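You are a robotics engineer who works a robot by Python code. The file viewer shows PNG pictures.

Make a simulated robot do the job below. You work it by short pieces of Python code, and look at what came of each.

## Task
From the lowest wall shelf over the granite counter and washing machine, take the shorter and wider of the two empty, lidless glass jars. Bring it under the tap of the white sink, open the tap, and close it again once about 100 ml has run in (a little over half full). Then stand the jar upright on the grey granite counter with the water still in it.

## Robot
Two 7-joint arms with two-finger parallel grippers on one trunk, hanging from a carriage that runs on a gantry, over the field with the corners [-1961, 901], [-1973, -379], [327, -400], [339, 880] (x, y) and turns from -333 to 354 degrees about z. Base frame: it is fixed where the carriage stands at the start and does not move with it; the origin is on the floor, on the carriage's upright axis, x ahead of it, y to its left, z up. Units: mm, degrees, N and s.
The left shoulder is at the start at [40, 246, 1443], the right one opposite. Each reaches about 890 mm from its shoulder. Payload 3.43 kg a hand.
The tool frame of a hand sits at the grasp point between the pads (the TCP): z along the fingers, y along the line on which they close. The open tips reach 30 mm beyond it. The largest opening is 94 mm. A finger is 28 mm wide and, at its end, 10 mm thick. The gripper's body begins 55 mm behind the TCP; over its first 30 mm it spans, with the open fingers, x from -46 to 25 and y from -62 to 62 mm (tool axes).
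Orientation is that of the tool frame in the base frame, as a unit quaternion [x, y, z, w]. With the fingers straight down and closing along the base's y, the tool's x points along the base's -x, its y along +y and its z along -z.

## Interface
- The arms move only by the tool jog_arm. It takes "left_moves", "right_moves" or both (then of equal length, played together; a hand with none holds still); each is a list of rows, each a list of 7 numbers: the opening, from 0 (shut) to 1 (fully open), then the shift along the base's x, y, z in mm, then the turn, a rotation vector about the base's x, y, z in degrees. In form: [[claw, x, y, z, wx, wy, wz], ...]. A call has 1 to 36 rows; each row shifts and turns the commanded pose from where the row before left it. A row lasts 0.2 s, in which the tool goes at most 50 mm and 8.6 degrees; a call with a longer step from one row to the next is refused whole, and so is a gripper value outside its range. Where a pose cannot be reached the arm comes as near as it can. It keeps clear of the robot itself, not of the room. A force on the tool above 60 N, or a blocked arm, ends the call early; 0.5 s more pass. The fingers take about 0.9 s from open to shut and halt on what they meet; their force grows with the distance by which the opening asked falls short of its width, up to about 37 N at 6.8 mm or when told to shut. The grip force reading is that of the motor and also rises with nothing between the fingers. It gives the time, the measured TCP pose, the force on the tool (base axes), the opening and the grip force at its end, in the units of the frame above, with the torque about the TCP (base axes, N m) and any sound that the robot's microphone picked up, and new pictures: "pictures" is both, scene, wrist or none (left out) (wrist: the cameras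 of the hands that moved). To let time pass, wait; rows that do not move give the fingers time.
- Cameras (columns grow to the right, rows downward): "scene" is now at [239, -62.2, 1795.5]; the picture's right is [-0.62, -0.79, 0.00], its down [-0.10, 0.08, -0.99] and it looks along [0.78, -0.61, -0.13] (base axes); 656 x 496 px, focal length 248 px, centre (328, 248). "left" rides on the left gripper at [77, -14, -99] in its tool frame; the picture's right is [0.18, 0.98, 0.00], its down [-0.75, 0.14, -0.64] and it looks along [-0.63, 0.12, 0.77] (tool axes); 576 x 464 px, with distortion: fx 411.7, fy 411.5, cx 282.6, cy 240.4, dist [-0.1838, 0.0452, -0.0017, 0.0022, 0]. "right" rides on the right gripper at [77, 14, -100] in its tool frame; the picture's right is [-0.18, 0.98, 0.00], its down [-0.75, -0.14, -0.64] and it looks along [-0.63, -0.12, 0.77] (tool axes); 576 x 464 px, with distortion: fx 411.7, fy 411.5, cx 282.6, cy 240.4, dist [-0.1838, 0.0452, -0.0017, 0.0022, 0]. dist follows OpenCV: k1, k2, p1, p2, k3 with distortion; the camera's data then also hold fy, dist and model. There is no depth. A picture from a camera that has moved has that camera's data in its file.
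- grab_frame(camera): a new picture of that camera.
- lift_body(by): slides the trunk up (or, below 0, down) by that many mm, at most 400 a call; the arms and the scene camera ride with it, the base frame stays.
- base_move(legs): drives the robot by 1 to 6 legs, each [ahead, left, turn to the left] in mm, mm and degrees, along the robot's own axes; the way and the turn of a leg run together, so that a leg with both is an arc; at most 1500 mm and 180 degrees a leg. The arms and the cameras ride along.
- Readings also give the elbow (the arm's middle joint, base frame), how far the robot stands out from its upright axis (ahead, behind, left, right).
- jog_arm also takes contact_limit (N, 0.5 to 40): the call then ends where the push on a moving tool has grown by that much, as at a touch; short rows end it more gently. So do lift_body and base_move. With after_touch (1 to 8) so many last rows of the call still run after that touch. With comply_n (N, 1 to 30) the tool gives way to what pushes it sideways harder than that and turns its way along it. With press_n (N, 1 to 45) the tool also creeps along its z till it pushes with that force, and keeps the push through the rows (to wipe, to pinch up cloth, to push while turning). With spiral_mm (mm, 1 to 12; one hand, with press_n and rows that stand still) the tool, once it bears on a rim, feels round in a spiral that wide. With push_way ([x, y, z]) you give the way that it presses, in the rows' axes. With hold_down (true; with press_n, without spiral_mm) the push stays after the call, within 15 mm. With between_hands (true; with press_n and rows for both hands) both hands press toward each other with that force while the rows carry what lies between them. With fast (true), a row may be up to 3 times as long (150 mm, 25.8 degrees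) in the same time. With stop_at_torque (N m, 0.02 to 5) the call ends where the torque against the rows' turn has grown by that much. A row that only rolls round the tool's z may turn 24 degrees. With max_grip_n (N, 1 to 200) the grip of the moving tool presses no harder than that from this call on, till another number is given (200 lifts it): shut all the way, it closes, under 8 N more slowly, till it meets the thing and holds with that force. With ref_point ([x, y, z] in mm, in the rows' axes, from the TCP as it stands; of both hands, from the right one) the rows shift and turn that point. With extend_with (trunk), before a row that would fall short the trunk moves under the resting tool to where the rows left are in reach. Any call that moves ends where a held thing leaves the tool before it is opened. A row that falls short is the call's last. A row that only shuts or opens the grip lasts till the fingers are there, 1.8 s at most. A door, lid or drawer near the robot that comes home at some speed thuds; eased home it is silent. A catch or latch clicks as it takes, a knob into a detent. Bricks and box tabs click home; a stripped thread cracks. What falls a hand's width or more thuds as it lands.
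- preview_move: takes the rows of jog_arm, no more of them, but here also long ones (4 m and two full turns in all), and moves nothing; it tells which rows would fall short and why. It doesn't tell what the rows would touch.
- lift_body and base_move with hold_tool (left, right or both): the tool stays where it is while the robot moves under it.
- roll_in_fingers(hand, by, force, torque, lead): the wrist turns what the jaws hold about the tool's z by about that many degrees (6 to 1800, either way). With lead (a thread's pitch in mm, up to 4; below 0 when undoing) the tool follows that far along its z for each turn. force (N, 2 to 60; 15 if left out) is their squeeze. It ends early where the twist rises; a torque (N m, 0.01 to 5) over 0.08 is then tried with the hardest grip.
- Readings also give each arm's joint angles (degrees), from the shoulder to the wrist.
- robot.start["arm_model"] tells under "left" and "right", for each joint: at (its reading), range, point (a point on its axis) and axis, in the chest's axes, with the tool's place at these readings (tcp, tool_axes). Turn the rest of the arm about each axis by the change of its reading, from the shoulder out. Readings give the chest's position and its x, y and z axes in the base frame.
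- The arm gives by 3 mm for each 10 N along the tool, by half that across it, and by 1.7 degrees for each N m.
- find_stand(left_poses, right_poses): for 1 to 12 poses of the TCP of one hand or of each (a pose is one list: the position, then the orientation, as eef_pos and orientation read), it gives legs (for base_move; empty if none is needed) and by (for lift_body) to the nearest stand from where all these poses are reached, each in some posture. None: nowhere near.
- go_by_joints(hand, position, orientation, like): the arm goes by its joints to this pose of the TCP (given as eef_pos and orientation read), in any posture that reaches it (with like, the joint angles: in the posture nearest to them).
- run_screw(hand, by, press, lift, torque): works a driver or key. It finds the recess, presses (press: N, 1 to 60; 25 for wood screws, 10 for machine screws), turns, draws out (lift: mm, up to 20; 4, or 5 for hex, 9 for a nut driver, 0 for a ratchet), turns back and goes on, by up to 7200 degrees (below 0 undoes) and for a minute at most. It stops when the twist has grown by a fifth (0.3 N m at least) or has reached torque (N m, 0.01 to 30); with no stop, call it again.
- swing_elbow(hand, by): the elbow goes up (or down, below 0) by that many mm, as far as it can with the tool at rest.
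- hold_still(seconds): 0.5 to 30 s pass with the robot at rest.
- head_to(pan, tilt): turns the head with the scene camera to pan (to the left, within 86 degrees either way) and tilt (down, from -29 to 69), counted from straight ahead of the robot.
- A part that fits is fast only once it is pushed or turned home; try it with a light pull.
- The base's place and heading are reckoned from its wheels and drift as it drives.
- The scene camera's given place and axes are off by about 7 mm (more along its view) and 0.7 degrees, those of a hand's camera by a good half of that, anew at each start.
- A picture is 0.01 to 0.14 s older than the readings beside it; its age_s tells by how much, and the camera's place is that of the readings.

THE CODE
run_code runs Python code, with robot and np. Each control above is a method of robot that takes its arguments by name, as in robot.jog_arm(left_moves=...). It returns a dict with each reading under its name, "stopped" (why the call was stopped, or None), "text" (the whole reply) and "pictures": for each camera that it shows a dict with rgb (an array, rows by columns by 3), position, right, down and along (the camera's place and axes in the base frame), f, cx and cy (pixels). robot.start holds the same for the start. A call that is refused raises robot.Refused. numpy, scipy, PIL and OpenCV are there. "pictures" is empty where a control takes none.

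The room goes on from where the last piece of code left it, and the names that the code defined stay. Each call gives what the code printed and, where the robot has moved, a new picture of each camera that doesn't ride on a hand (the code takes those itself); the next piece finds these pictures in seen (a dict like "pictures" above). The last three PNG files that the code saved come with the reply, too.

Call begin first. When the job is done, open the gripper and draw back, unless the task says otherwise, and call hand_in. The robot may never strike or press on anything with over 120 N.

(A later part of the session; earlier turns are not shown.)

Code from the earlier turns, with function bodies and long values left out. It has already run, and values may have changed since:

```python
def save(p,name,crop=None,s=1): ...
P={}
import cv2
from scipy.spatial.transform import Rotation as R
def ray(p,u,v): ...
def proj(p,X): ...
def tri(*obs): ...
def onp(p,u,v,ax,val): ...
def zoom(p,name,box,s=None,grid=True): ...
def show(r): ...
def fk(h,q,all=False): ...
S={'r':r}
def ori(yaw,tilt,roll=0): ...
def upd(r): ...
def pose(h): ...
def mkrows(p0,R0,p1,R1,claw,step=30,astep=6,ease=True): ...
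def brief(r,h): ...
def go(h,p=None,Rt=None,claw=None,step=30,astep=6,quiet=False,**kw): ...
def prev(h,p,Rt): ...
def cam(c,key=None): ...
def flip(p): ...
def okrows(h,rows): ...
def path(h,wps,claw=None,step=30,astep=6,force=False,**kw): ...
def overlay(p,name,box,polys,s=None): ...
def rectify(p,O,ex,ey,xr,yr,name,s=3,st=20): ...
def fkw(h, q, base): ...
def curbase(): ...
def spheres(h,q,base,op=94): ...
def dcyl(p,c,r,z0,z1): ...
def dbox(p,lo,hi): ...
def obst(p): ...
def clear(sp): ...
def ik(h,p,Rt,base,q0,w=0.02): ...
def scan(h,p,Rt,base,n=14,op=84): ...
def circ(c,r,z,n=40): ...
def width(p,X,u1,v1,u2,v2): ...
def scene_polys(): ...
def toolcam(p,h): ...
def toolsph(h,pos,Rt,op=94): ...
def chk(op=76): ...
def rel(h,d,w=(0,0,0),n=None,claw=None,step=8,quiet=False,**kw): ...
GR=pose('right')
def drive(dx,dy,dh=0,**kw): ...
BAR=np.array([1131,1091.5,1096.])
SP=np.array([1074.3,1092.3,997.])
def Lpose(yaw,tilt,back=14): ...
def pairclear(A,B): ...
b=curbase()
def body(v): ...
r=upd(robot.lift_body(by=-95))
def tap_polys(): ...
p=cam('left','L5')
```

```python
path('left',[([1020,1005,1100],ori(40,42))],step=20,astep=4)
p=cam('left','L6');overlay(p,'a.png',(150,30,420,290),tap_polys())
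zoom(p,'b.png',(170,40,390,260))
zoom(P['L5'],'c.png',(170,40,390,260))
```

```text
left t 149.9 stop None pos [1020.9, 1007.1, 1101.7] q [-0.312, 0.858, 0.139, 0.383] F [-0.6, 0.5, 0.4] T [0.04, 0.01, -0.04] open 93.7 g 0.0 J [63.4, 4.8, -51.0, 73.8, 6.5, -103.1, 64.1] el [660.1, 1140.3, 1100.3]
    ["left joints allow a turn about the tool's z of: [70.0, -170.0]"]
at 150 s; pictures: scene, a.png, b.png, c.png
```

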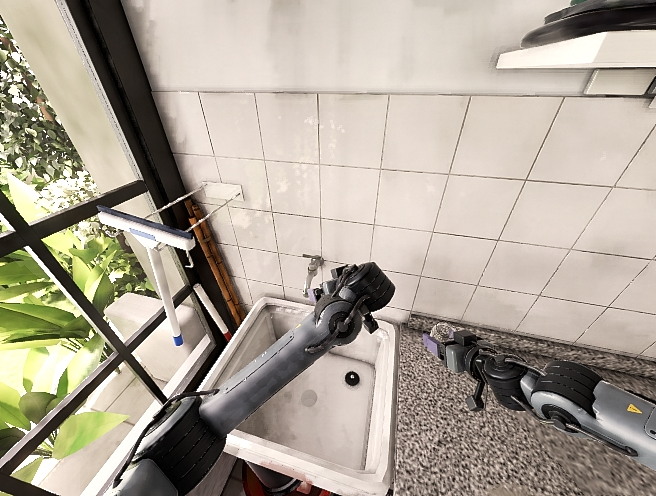

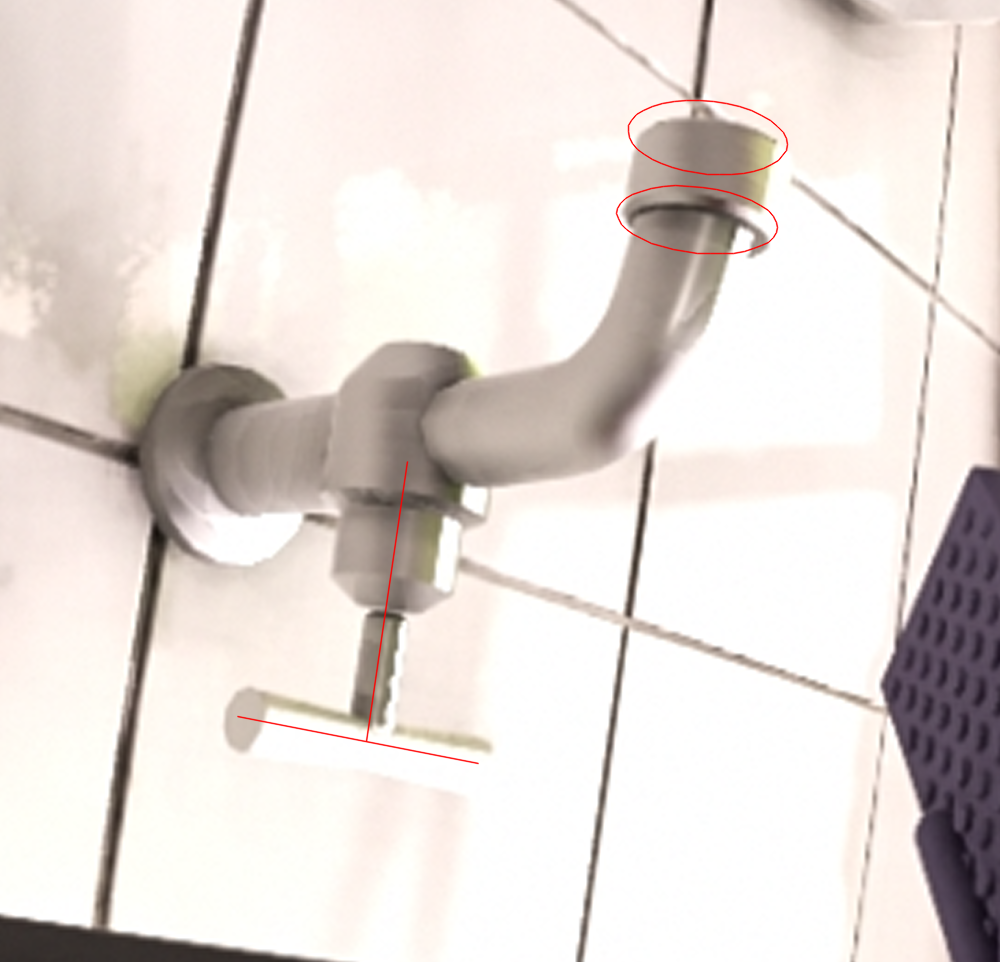

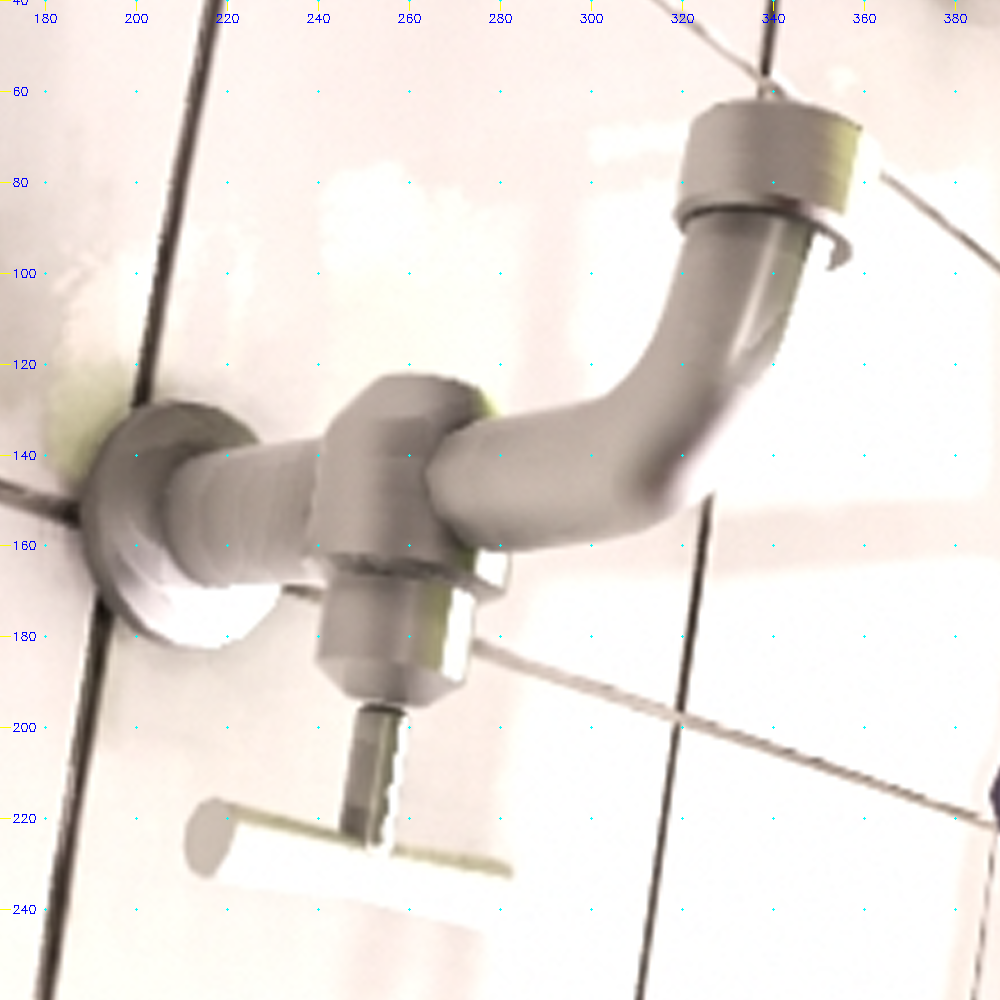

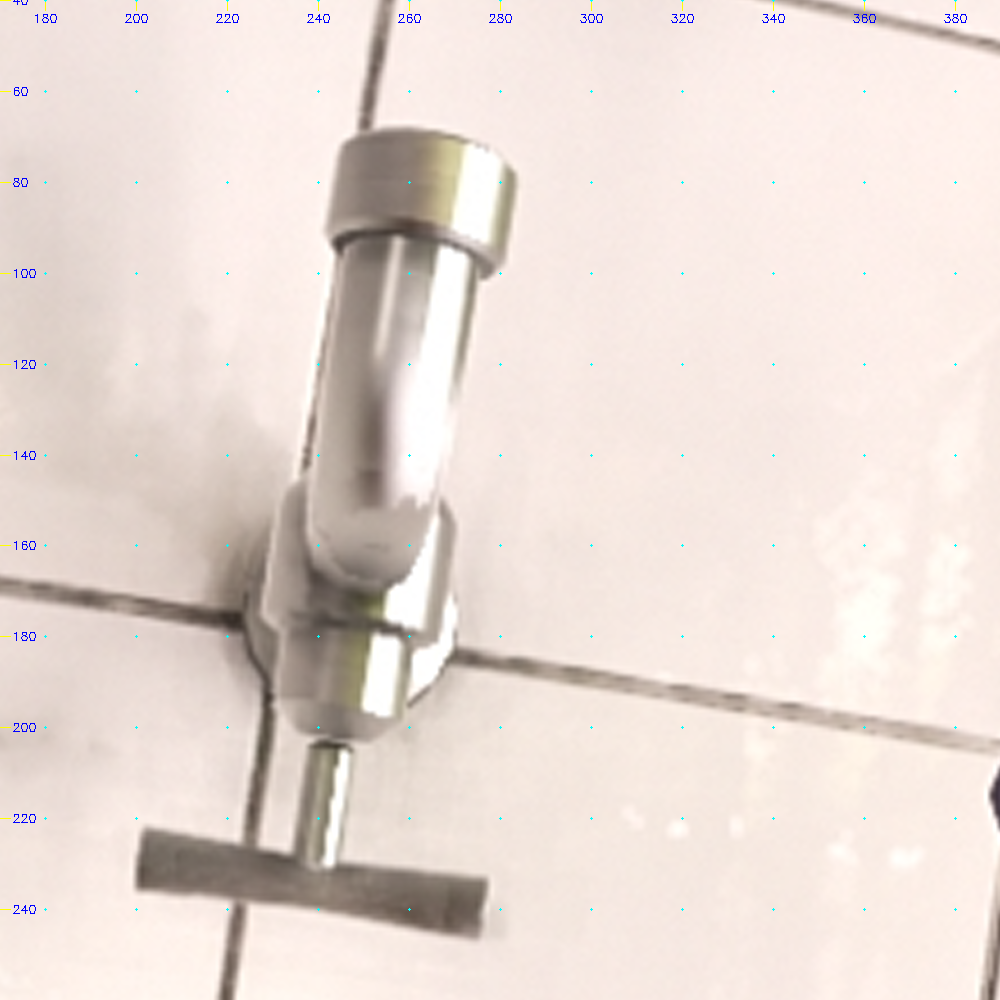

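```python
BAR=np.array([1131.5,1092,1096.]);SP=np.array([1075,1093,998.])
JT=GR[1].inv().apply(np.array([1101.3,-519.8,1557])-GR[0]);JU=GR[1].inv().apply([0,0,1]);print(JT,JU)
def jar_polys(levels=()):
    t,Rt=pose('right');b0=t+Rt.apply(JT)
    return [circ(b0,29,b0[2]+3),circ(b0,29,b0[2]+64),circ(b0,24.2,b0[2]+80.5)]+[(circ(b0,27,b0[2]+l),(0,255,0)) for l in levels]
path('left',[([960,1120,1095],ori(-5,52))],step=20,astep=4)
path('right',[([1010,1000,930],ori(33,35))],step=20,astep=4)
print(pairclear(spheres('left',S['r']['left_joint angles'],curbase()),spheres('right',S['r']['right_joint angles'],curbase(),64)))
p=cam('right','R10');overlay(p,'a.png',(0,0,576,400),jar_polys()+tap_polys()[:2])
p=cam('left','L7');overlay(p,'b.png',(0,0,576,400),jar_polys()+tap_polys()[:2])
prev('right',[1068.5,1088.4,922],ori(35,35))
```

```text
[36.2 -0.3 35. ] [-0.8  0.  -0.6]
NOT RUN [960, 1120, 1095] left hand would fall short: row 6 (row 6: the arm would meet the robot's body; short by 7.0 mm and 2.0 degrees; another posture of the arm reaches the last pose; with extend_with the robot looks for a place from which the rows are in reach)
right t 153.9 stop None pos [1009.8, 999.3, 930.8] q [-0.251, 0.85, 0.129, 0.444] F [-0.7, 0.7, -0.4] T [-0.02, 0.05, 0.0] open 63.7 g 17.3 J [88.3, 6.5, -115.6, 70.9, -19.0, -25.7, 119.3] el [726.1, 637.5, 1204.4]
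    ["right joints allow a turn about the tool's z of: [170.0, -320.0]"]
(5, 'cam', 'j5')
every row is in reach
at 154 s; pictures: scene, a.png, b.png
```

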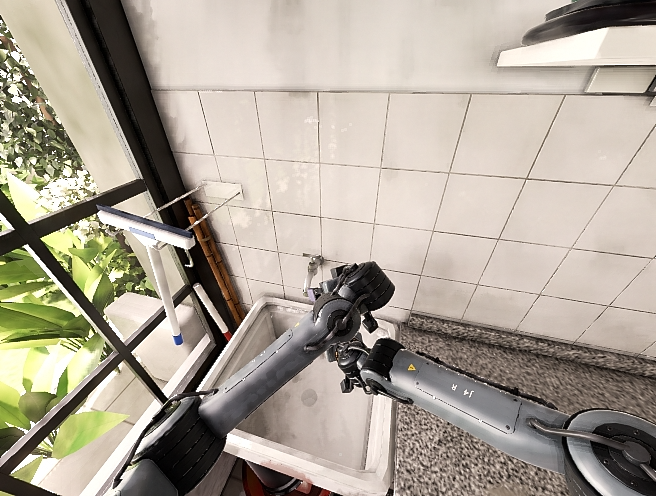

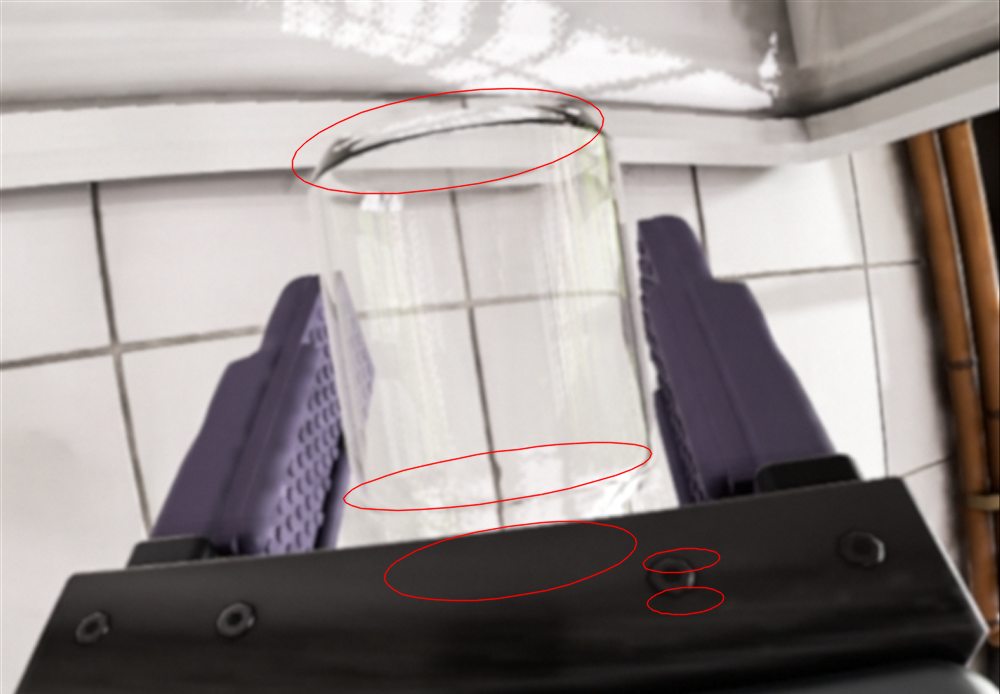

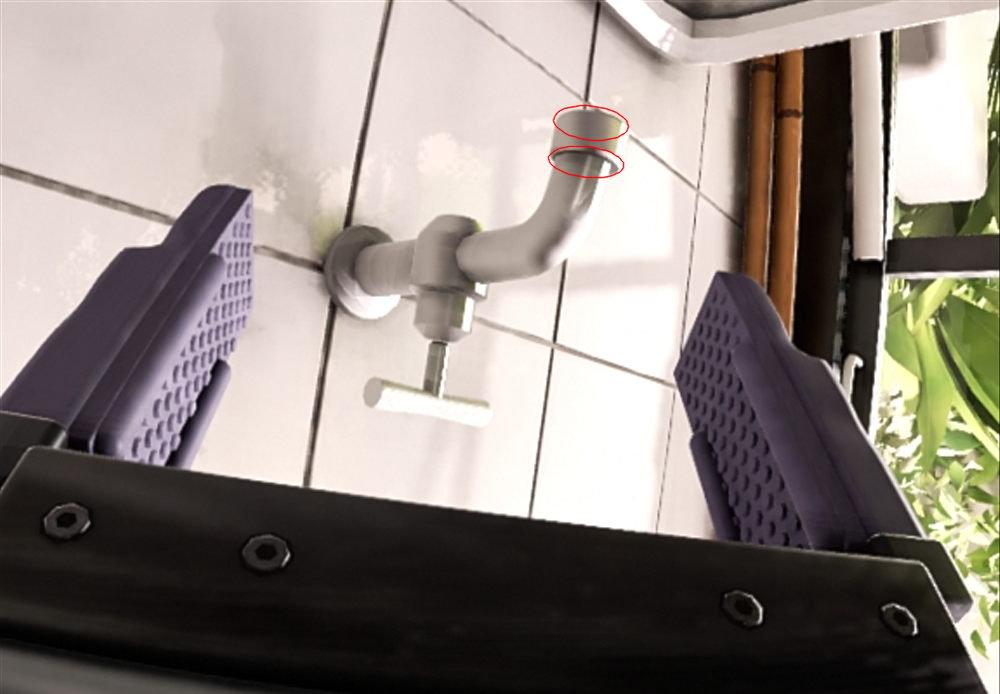

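```python
def gap():
    g=pairclear(spheres('left',S['r']['left_joint angles'],curbase()),spheres('right',S['r']['right_joint angles'],curbase(),64));print('   arms gap',g)
ok=path('left',[([1010,1060,1125],ori(20,42)),([960,1130,1090],ori(-8,42))],step=15,astep=4);gap()
if ok:
    ok=path('right',[([1068.5,1088.4,922],ori(35,35))],step=12,astep=3,contact_limit=6);gap()
p=cam('left','L8');overlay(p,'b.png',(0,0,576,400),jar_polys()+tap_polys()[:2])
p=cam('right','R11');overlay(p,'a.png',(0,0,576,400),jar_polys()+tap_polys()[:2])
```

```text
left t 155.8 stop None pos [1009.6, 1058.9, 1125.7] q [-0.162, 0.9, 0.071, 0.399] F [0.4, 0.2, 0.2] T [0.0, 0.02, 0.0] open 93.7 g 0.1 J [51.9, 8.2, -29.6, 89.9, -4.6, -96.0, 44.1] el [628.5, 1168.4, 1046.7]
    ["left joints allow a turn about the tool's z of: [270.0, -190.0]"]
left t 158.3 stop None pos [960.8, 1131.1, 1088.5] q [0.067, 0.911, -0.029, 0.406] F [0.1, 0.0, -0.9] T [0.02, 0.0, 0.01] open 93.7 g 0.0 J [35.5, -14.3, 15.8, 105.0, -25.2, -92.7, -2.0] el [571.1, 1057.0, 978.5]
    ["left joints allow a turn about the tool's z of: [210.0, -250.0]"]
   arms gap (88, 'fing', 'box')
right t 163.2 stop None pos [1068.2, 1087.3, 923.7] q [-0.266, 0.846, 0.138, 0.441] F [0.4, 0.8, -1.5] T [-0.02, 0.01, 0.01] open 63.6 g 16.7 J [76.7, -23.4, -115.0, 13.3, -19.6, 0.1, 109.1] el [662.5, 806.4, 1147.8]
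    ["right joints allow a turn about the tool's z of: [80.0, -310.0]"]
   arms gap (27, 'fing', 'j6')
at 163 s; pictures: scene, b.png, a.png
```

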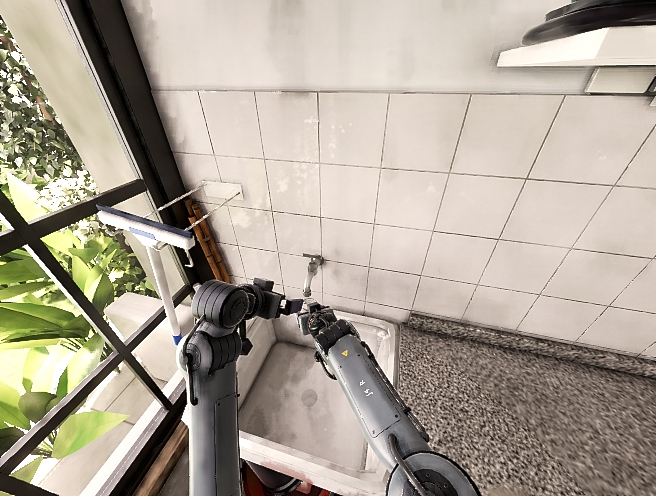

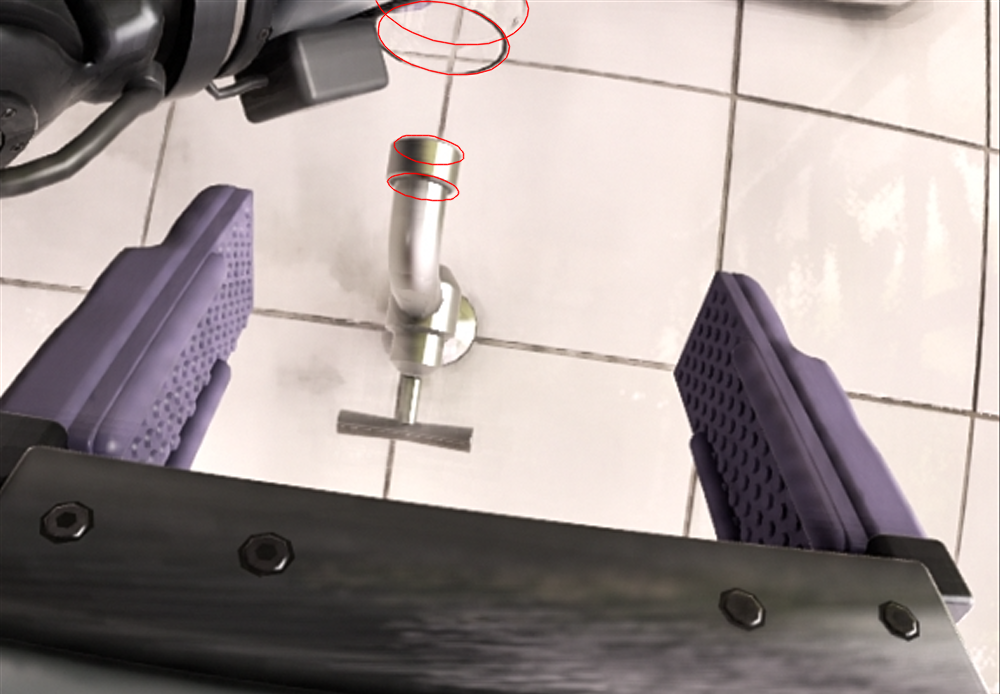

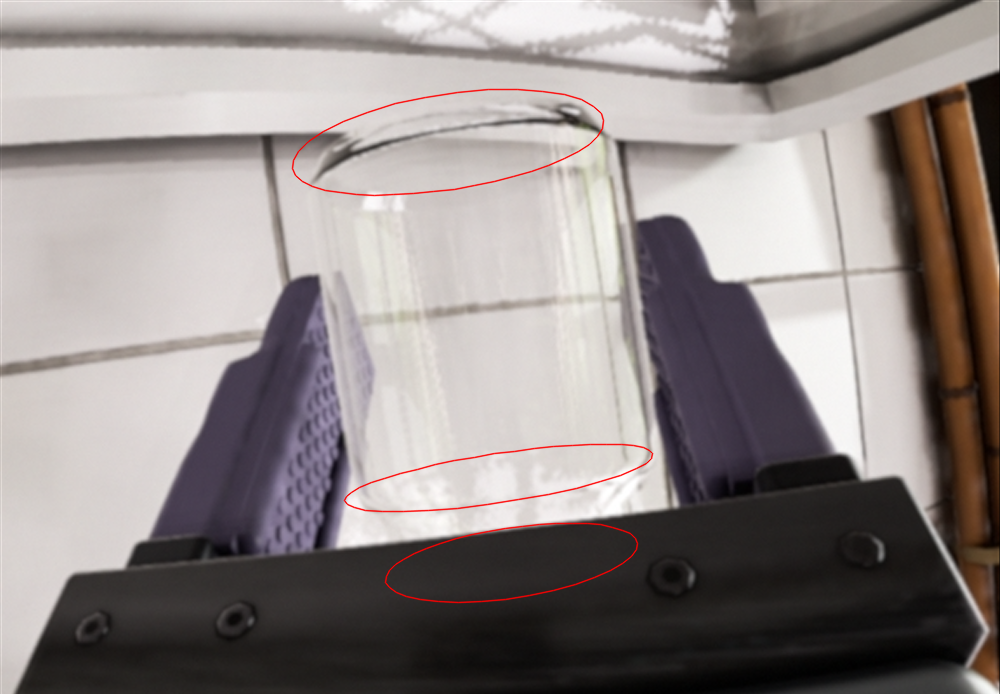

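```python
r=drive(8,11,hold_tool='both');gap()
pL,RL=Lpose(0,42)
ok=path('left',[([1040,1100,1135],ori(0,42)),(pL-RL.apply([0,0,45]),RL)],step=15,astep=4,claw=0.9);gap()
p=cam('left','L9');overlay(p,'b.png',(0,0,576,400),jar_polys()+tap_polys())
```

```text
stopped None; time_s 165.2; left_eef_pos [960.3, 1130.5, 1089.2]; left_orientation [0.067, 0.911, -0.03, 0.406]; left_contact_force [0.4, 0.3, -0.2]; left_opening 93.7; left_gripper_force 0.1; left_joint angles [34.2, -14.4, 14.0, 106.9, -24.9, -93.4, -0.6]; left_elbow [575.8, 1064.6, 975.7]; right_eef_pos [1068.2, 1087.8, 923.3]; right_orientation [-0.267, 0.845, 0.142, 0.44]; right_contact_force [0.7, 0.1, -1.5]; right_opening 63.6; right_gripper_force 17.2; right_joint angles [81.4, -14.8, -117.4, 31.6, -18.5, -6.6, 115.6]; right_elbow [697.8, 770.7, 1167.7]; robot x, y, heading [335.6, 875.0, 4.4]; chest position [336.1, 875.5, 1230.5]; stands out [796.0, 94.0, 316.0, 317.0]; 
   arms gap (29, 'fing', 'j6')
left t 167.2 stop None pos [1040.8, 1099.4, 1134.6] q [0.0, 0.914, 0.002, 0.406] F [-0.1, -0.7, 0.3] T [0.0, -0.03, -0.02] open 85.0 g 0.0 J [47.6, -2.7, -4.3, 88.5, -14.8, -88.4, 16.1] el [628.6, 1129.7, 1027.7]
    ["left joints allow a turn about the tool's z of: [290.0, -250.0]"]
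left t 168.7 stop None pos [1086.0, 1092.3, 1137.4] q [-0.002, 0.914, -0.002, 0.406] F [0.1, 0.6, 0.2] T [-0.04, 0.02, -0.04] open 85.0 g 0.1 J [54.4, -2.3, -6.3, 75.6, -12.9, -81.8, 16.7] el [651.9, 1132.5, 1058.1]
    ["left joints allow a turn about the tool's z of: [330.0, -240.0]"]
   arms gap (62, 'cam', 'j6')
at 169 s; pictures: scene, b.png
```

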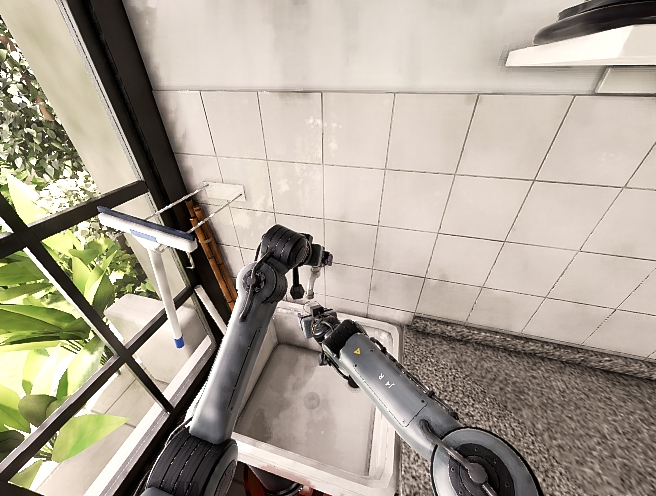

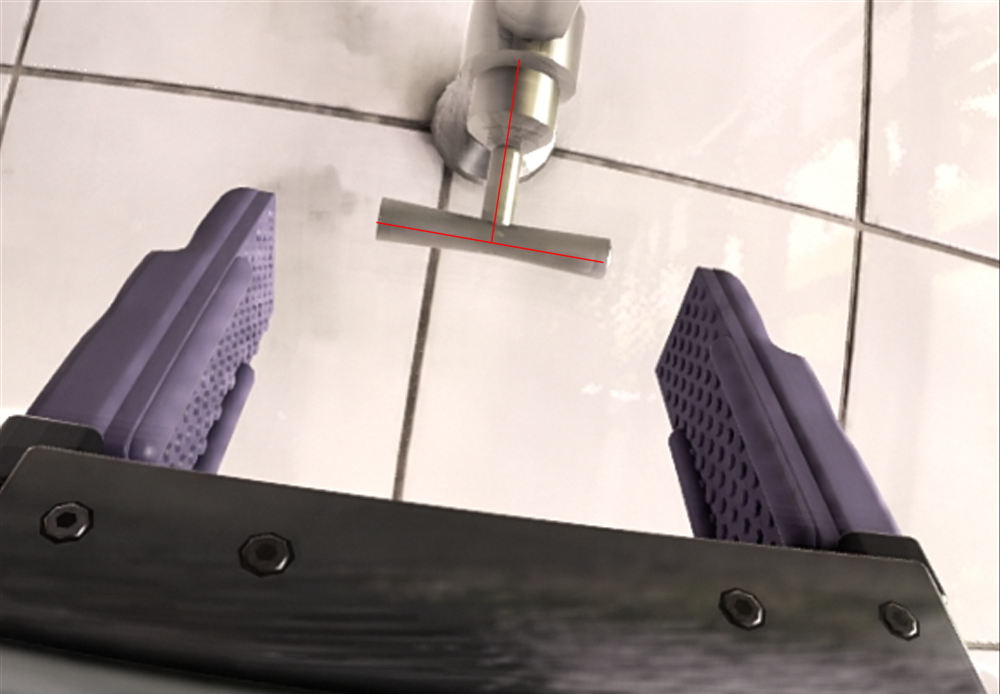

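```python
r=go('left',pL+[0,0.3,0],RL,step=8,contact_limit=5)
if not r['stopped']:
    r=rel('left',[0,0,0],claw=0.0,max_grip_n=25)
    p=cam('left','L10');overlay(p,'b.png',(0,0,576,400),tap_polys())
def weigh(n=4,s=3):
    F=[];
    for i in range(n):
        r=upd(robot.hold_still(seconds=s));F.append(r['right_contact_force']+r['left_contact_force']+r['left_wrist_torque'])
    F=np.array(F);print('Rz',F[:,2],'mean',np.round(F.mean(0),3).tolist());return F.mean(0)
W0=weigh(6,4);gap()
print(S['r']['text'])
p=cam('right','E0');save(p,'a.png',s=1.6)
```

```text
left t 171.3 stop None pos [1121.5, 1092.9, 1103.1] q [0.001, 0.913, 0.002, 0.407] F [0.3, 0.2, 0.1] T [-0.01, 0.02, -0.03] open 85.0 g 0.1 J [57.0, -1.2, -9.0, 64.7, -10.9, -73.0, 16.5] el [657.6, 1134.7, 1072.1]
    ["left joints allow a turn about the tool's z of: [320.0, -230.0]"]
left t 173.0 stop None pos [1122.5, 1095.7, 1103.8] q [0.0, 0.913, 0.003, 0.407] F [-1.8, 3.5, 0.1] T [-0.1, -0.1, -0.19] open 55.9 g 22.3 J [57.0, -1.2, -8.8, 64.6, -10.9, -73.0, 16.4] el [657.6, 1134.7, 1072.1]
    ["left joints allow a turn about the tool's z of: [320.0, -230.0]"]
Rz [-1.8 -0.3 -0.6  0.  -0.8 -0.8] mean [-0.15, 0.067, -0.717, -1.617, 4.167, 0.317, -0.147, 0.027, -0.067]
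   arms gap (44, 'cam', 'j6')
time_s: 197.0
left_eef_pos: [1122.4, 1095.7, 1103.8]
left_orientation: [-0.001, 0.914, 0.001, 0.406]
left_contact_force: [-2.4, 3.1, -0.3]
left_mean force: [-1.54, 4.09, 0.37]
left_wrist_torque: [0.24, -0.05, 0.34]
left_opening: 55.9
left_gripper_force: 22.1
left_joint angles: [57.0, -1.2, -8.8, 64.7, -10.9, -73.1, 16.5]
left_elbow: [657.6, 1134.7, 1072.1]
right_eef_pos: [1067.9, 1090.0, 923.5]
right_orientation: [-0.267, 0.845, 0.142, 0.44]
right_contact_force: [0.2, -0.2, -0.8]
right_mean force: [-0.07, -0.01, -0.95]
right_wrist_torque: [0.02, 0.01, 0.01]
right_opening: 63.6
right_gripper_force: 17.1
right_joint angles: [81.3, -14.9, -117.4, 31.6, -18.5, -6.6, 115.6]
right_elbow: [697.8, 770.7, 1167.7]
trunk travel left (down, up): [-384.0, 397.0]
robot x, y, heading: [335.6, 875.1, 4.4]
stands out: [834.0, 94.0, 305.0, 316.0]
chest position: [335.4, 877.7, 1230.7]
chest axes: [[0.9971, 0.0761, -0.0002], [-0.0761, 0.9971, 0.0005], [0.0003, -0.0005, 1.0]]
head pan, tilt: [10.0, 35.1]
at 197 s; pictures: scene, b.png, a.png
```

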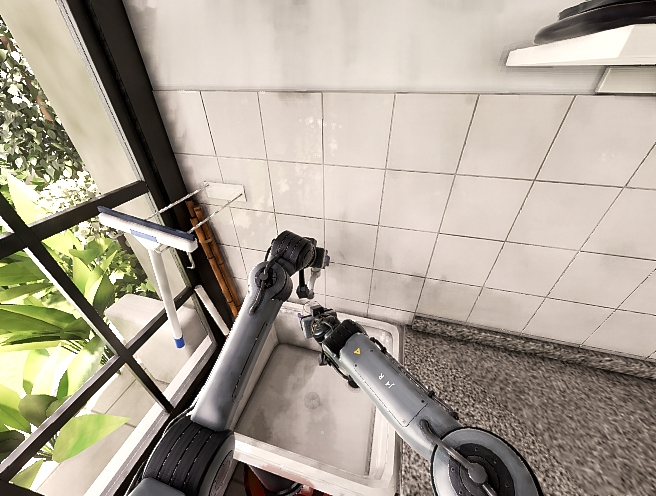

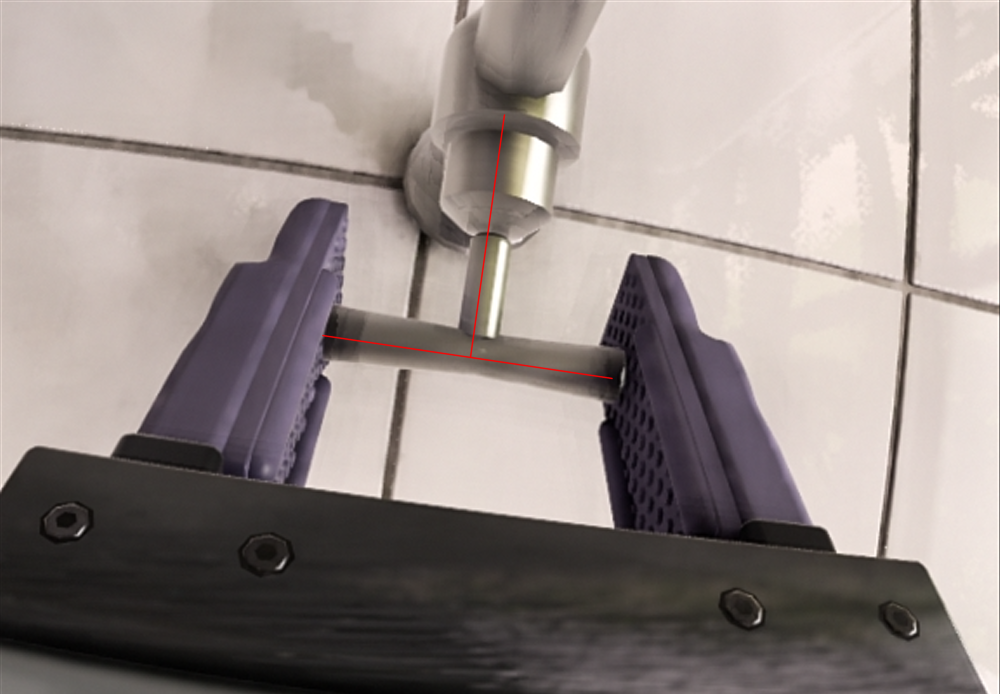

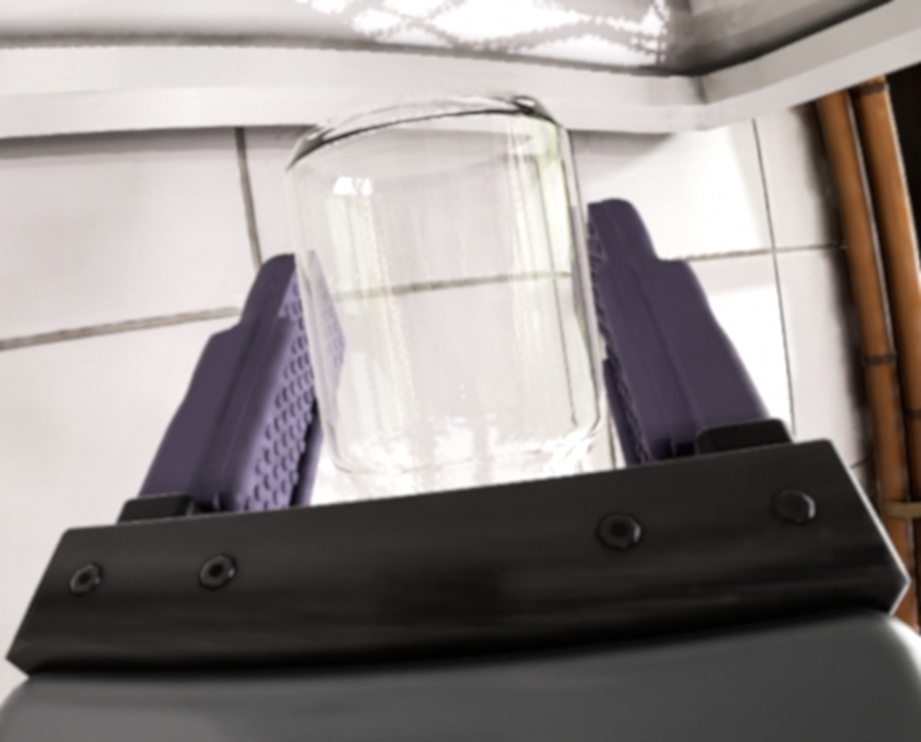

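```python
rel('left',[-0.5,2,0.3])
def mf(s):
    r=upd(robot.hold_still(seconds=s));return r['time_s'],r['right_mean force'][2]
A=[mf(1) for i in range(8)];print(A,np.std([a[1] for a in A]))
B=[mf(8) for i in range(3)];print(B)
W0=np.mean([b_[1] for b_ in B]+[np.mean([a[1] for a in A])]);print('W0',W0,S['r']['left_mean force'])
E=[cam('right')['rgb'].astype(float) for i in range(3)];E0=np.mean(E,0)
ES=[cam('scene') for i in range(2)]
def dimg(rgb):
    g=cv2.GaussianBlur(rgb.astype(float).mean(2),(0,0),1.5);g0=cv2.GaussianBlur(E0.mean(2),(0,0),1.5)
    return g*g0[60:290,180:380].mean()/g[60:290,180:380].mean()-g0
def dscore(rgb):
    d=np.abs(dimg(rgb))[90:285,225:340];return round(float(np.percentile(d,98)),1)
print([dscore(cam('right')['rgb']) for i in range(3)])
pl,Rl=pose('left');REF0=np.array([1131.3-pl[0],0,-7.5]);print(pl,REF0)
Y0=Rl
def turnrows(da,n): return [[0.0,0,0,0,0,0,da/n]]*n
print(robot.preview_move(left_moves=[[0.0,*((R.from_euler('z',5*i,degrees=True).apply(REF0)-R.from_euler('z',5*i+5,degrees=True).apply(REF0)).tolist()),0,0,5] for i in range(16)])['text'])
zoom(ES[0],'a.png',(270,250,370,350))
```

```text
left t 197.5 stop None pos [1122.4, 1095.7, 1103.8] q [0.0, 0.914, 0.001, 0.406] F [2.2, 2.6, 0.3] T [-0.28, 0.09, -0.21] open 55.9 g 21.5 J [56.9, -1.2, -8.6, 64.9, -11.0, -73.2, 16.4] el [658.7, 1136.7, 1074.0]
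    ["left joints allow a turn about the tool's z of: [320.0, -230.0]"]
[(198.5, -0.93), (199.5, -1.15), (200.5, -0.97), (201.5, -1.16), (202.5, -0.91), (203.5, -1.17), (204.5, -1.07), (205.5, -0.82)] 0.1245742750330099
[(213.5, -1.02), (221.5, -0.94), (229.5, -1.0)]
W0 -0.995625 [2.93, 1.0, 0.13]
[0.5, 0.5, 0.5]
[1122.3 1095.7 1103.9] [ 9.   0.  -7.5]
left hand would fall short: row 12, 13, 14, 15, 16 (row 12: the arm is stretched; short by 2.0 mm and 5.0 degrees; no clear posture reaches the last pose from here; with extend_with the robot looks for a place from which the rows are in reach)
at 230 s; pictures: scene, a.png
```

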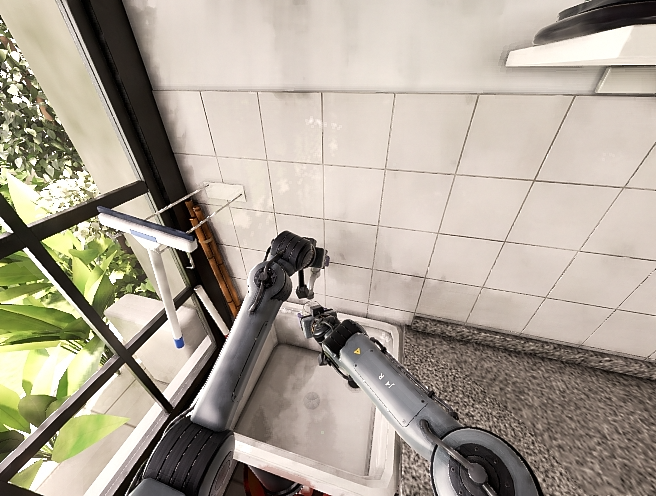

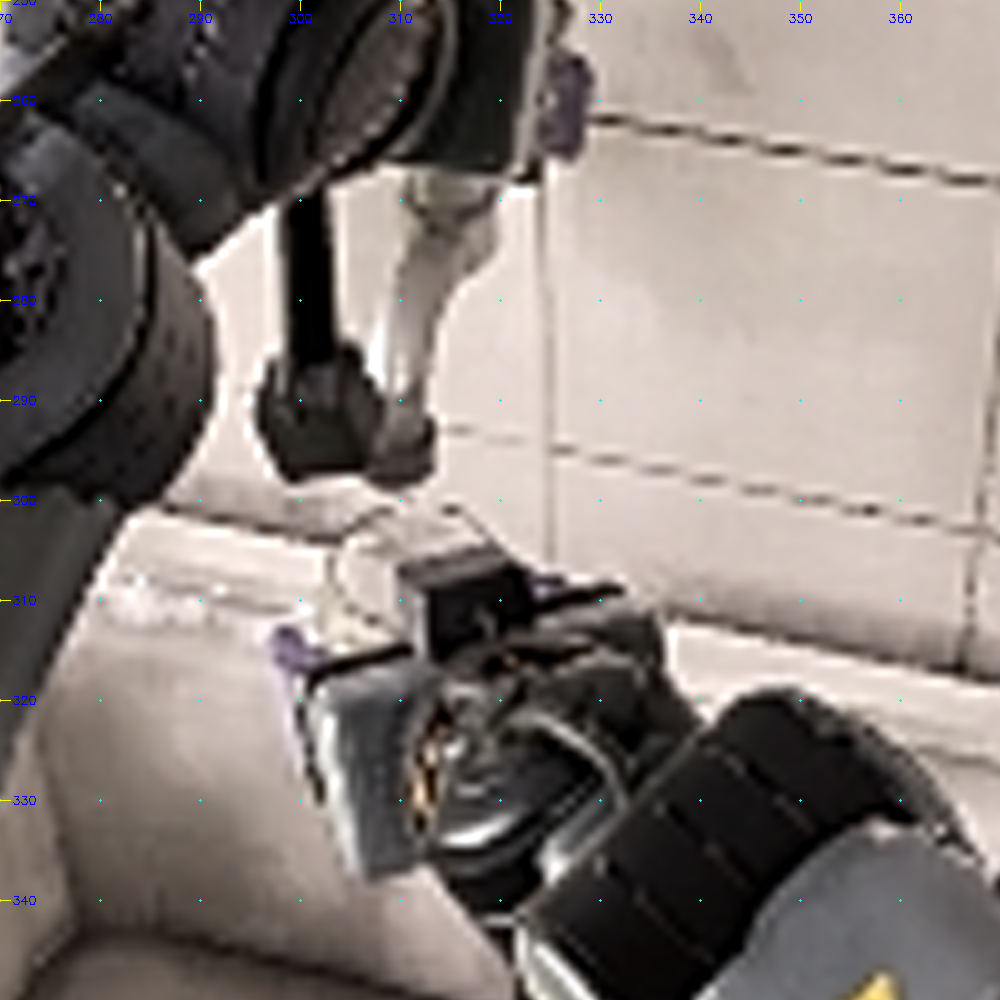

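```python
ANG=[0.0];LOG=[];FR=[]
def tapang(): return float((pose('left')[1]*Y0.inv()).as_rotvec(degrees=True)[2])
def extra(r): return [l for l in r['text'].split('\n') if not l.startswith(('left_','right_','time_s','trunk travel','robot x','stands out','chest','head pan','left joints allow'))]
def turn(da,n=None,**kw):
    n=n or max(1,int(np.ceil(abs(da)/5)))
    ref=R.from_euler('z',ANG[0],degrees=True).apply(REF0)
    r=upd(robot.jog_arm(left_moves=turnrows(da,n),ref_point=ref.tolist(),**kw));ANG[0]+=da
    print('t',r['time_s'],'cmd',ANG[0],'ang %.1f'%tapang(),'F',r['left_contact_force'],'T',r['left_wrist_torque'],'op',r['left_opening'],'R',r['right_eef_pos'],r['stopped'],extra(r))
    return r
def look():
    p=cam('right');FR.append((S['r']['time_s'],p));return dscore(p['rgb'])
def savediff(name,p):
    d=np.clip(128+dimg(p['rgb'])*5,0,255).astype(np.uint8)
    im=np.hstack([p['rgb'][40:330,160:400],np.repeat(d[40:330,160:400,None],3,2)])[::-1]
    save(np.ascontiguousarray(im),name,s=2.2)
for i in range(4):
    r=turn(4,stop_at_torque=1.0)
    s=look();print('  score',s)
    if r['stopped'] or s>5 or extra(r): break
t,w=mf(1);print(t,w,extra(S['r']))
if W0-w>0.4: turn(-ANG[0])
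print(look());savediff('a.png',FR[-1][1]);save(cam('left'),'b.png',s=1.2)
```

```text
t 230.0 cmd 4.0 ang 3.0 F [1.2, 0.6, 0.8] T [-0.02, 0.03, -0.36] op 55.9 R [1068.9, 1088.6, 924.6] None []
  score 1.4
t 230.9 cmd 8.0 ang 7.4 F [1.3, -0.7, -0.6] T [-0.19, -0.09, -0.37] op 55.9 R [1068.6, 1088.3, 924.3] None []
  score 6.3
232.1 -1.04 []
6.6
at 233 s; pictures: scene, a.png, b.png
```

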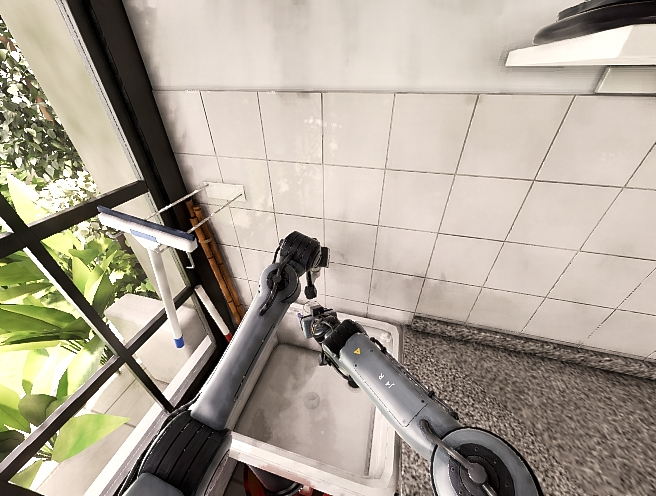

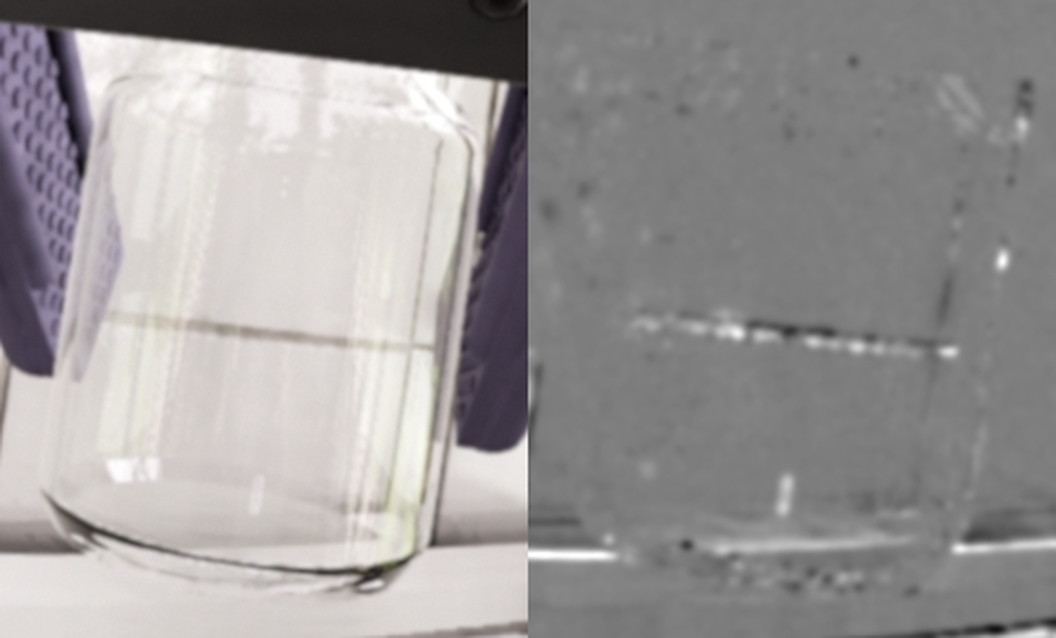

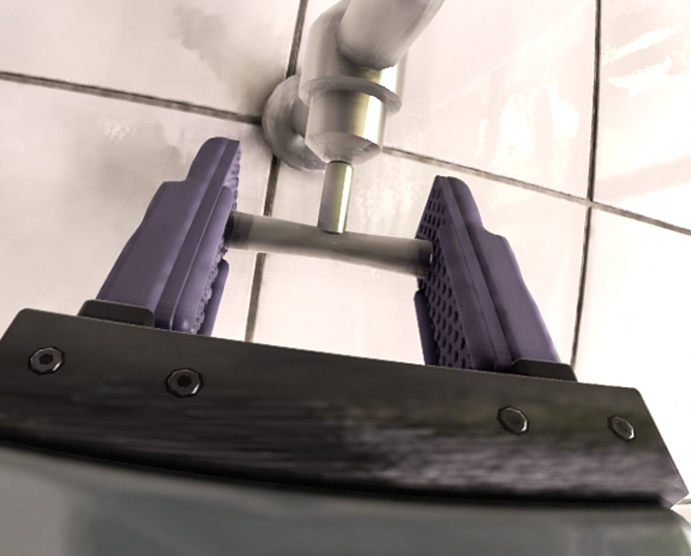

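```python
ims=[]
for i in range(3):
    print(mf(0.5),look(),extra(S['r']));ims.append(FR[-1][1]['rgb'][40:330,160:400][::-1])
save(np.ascontiguousarray(np.hstack(ims)),'b.png',s=1.8)
savediff('a.png',FR[-1][1])
```

```text
(235.9, -1.07) 10.4 []
(236.6, -1.16) 9.0 []
(237.3, -1.05) 14.5 []
at 237 s; pictures: scene, b.png, a.png
```

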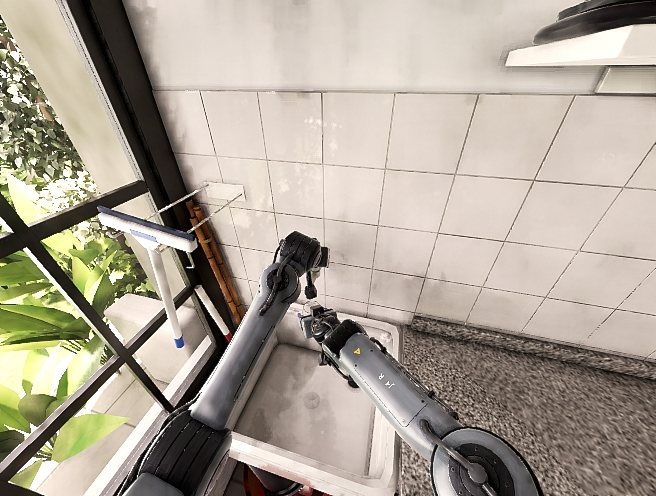

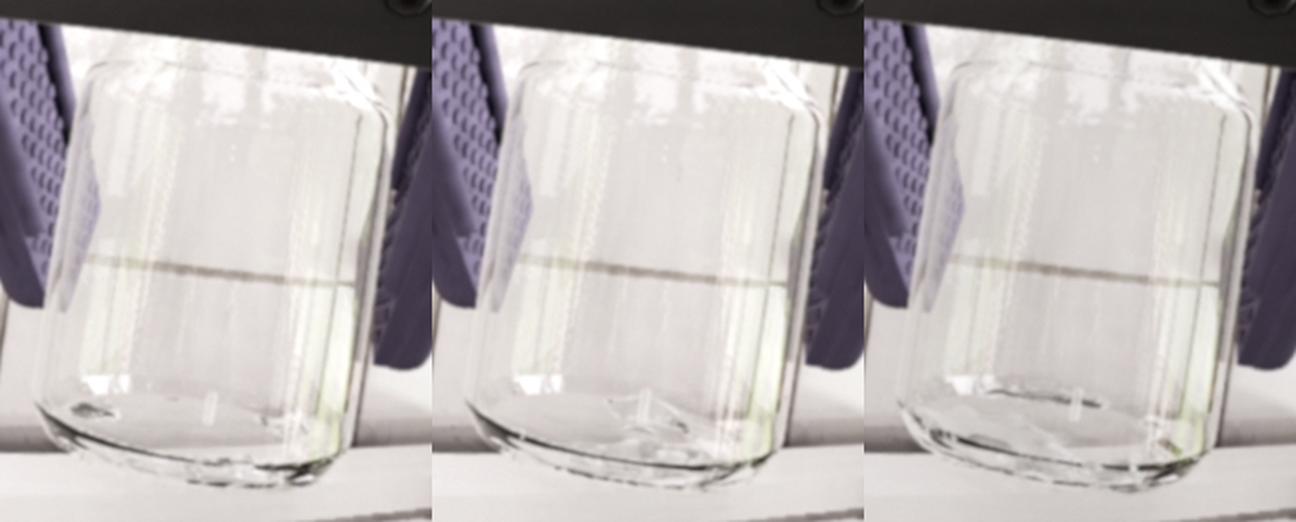

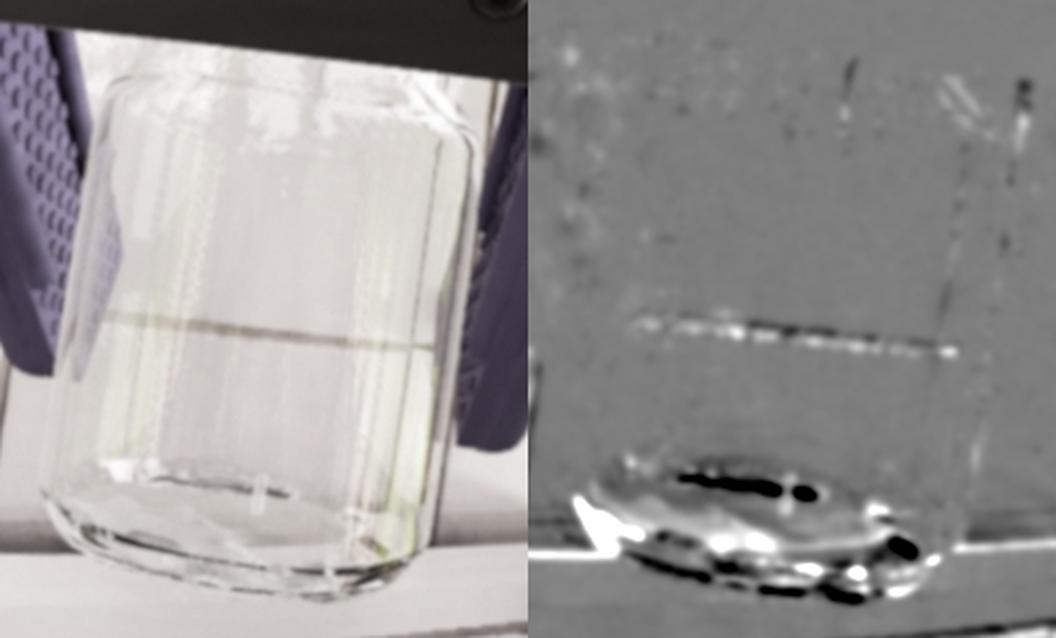

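```python
WL=[]
def watch(T,limit=0.8,dt=2):
    t0=S['r']['time_s']
    while S['r']['time_s']-t0<T:
        t,w=mf(dt);WL.append((t-dt/2,(W0-w)/9.81*1000))
        if np.mean([x[1] for x in WL[-2:]])>limit*100: break
    a=np.array(WL);print(np.round(a[-12:],0).tolist());
    k_,c_=np.polyfit(a[:,0],a[:,1],1);print('rate',k_,'now',k_*S['r']['time_s']+c_, 'rate from t0', (a[:,1]@(a[:,0]-230.7))/((a[:,0]-230.7)@(a[:,0]-230.7)))
def levelpic(name,p,levels=(10,20,30,40,50,60)):
    t,Rt=pose('right');b0=t+Rt.apply(JT)
    v=b0-p['position'];v[2]=0;v/=np.linalg.norm(v);ex=np.array([v[1],-v[0],0])
    return rectify(p,b0-v*27,ex,[0,0,1],(-35,35),(-2,72),name,s=10,st=10)
watch(14)
look();savediff('a.png',FR[-1][1]);_=levelpic('b.png',FR[-1][1])
```

```text
[[241.0, -4.0], [243.0, -3.0], [245.0, -2.0], [247.0, 18.0], [250.0, 12.0], [252.0, 30.0]]
rate 3.1725170919358168 now 28.323398686060614 rate from t0 0.6761368187910969
at 253 s; pictures: scene, a.png, b.png
```

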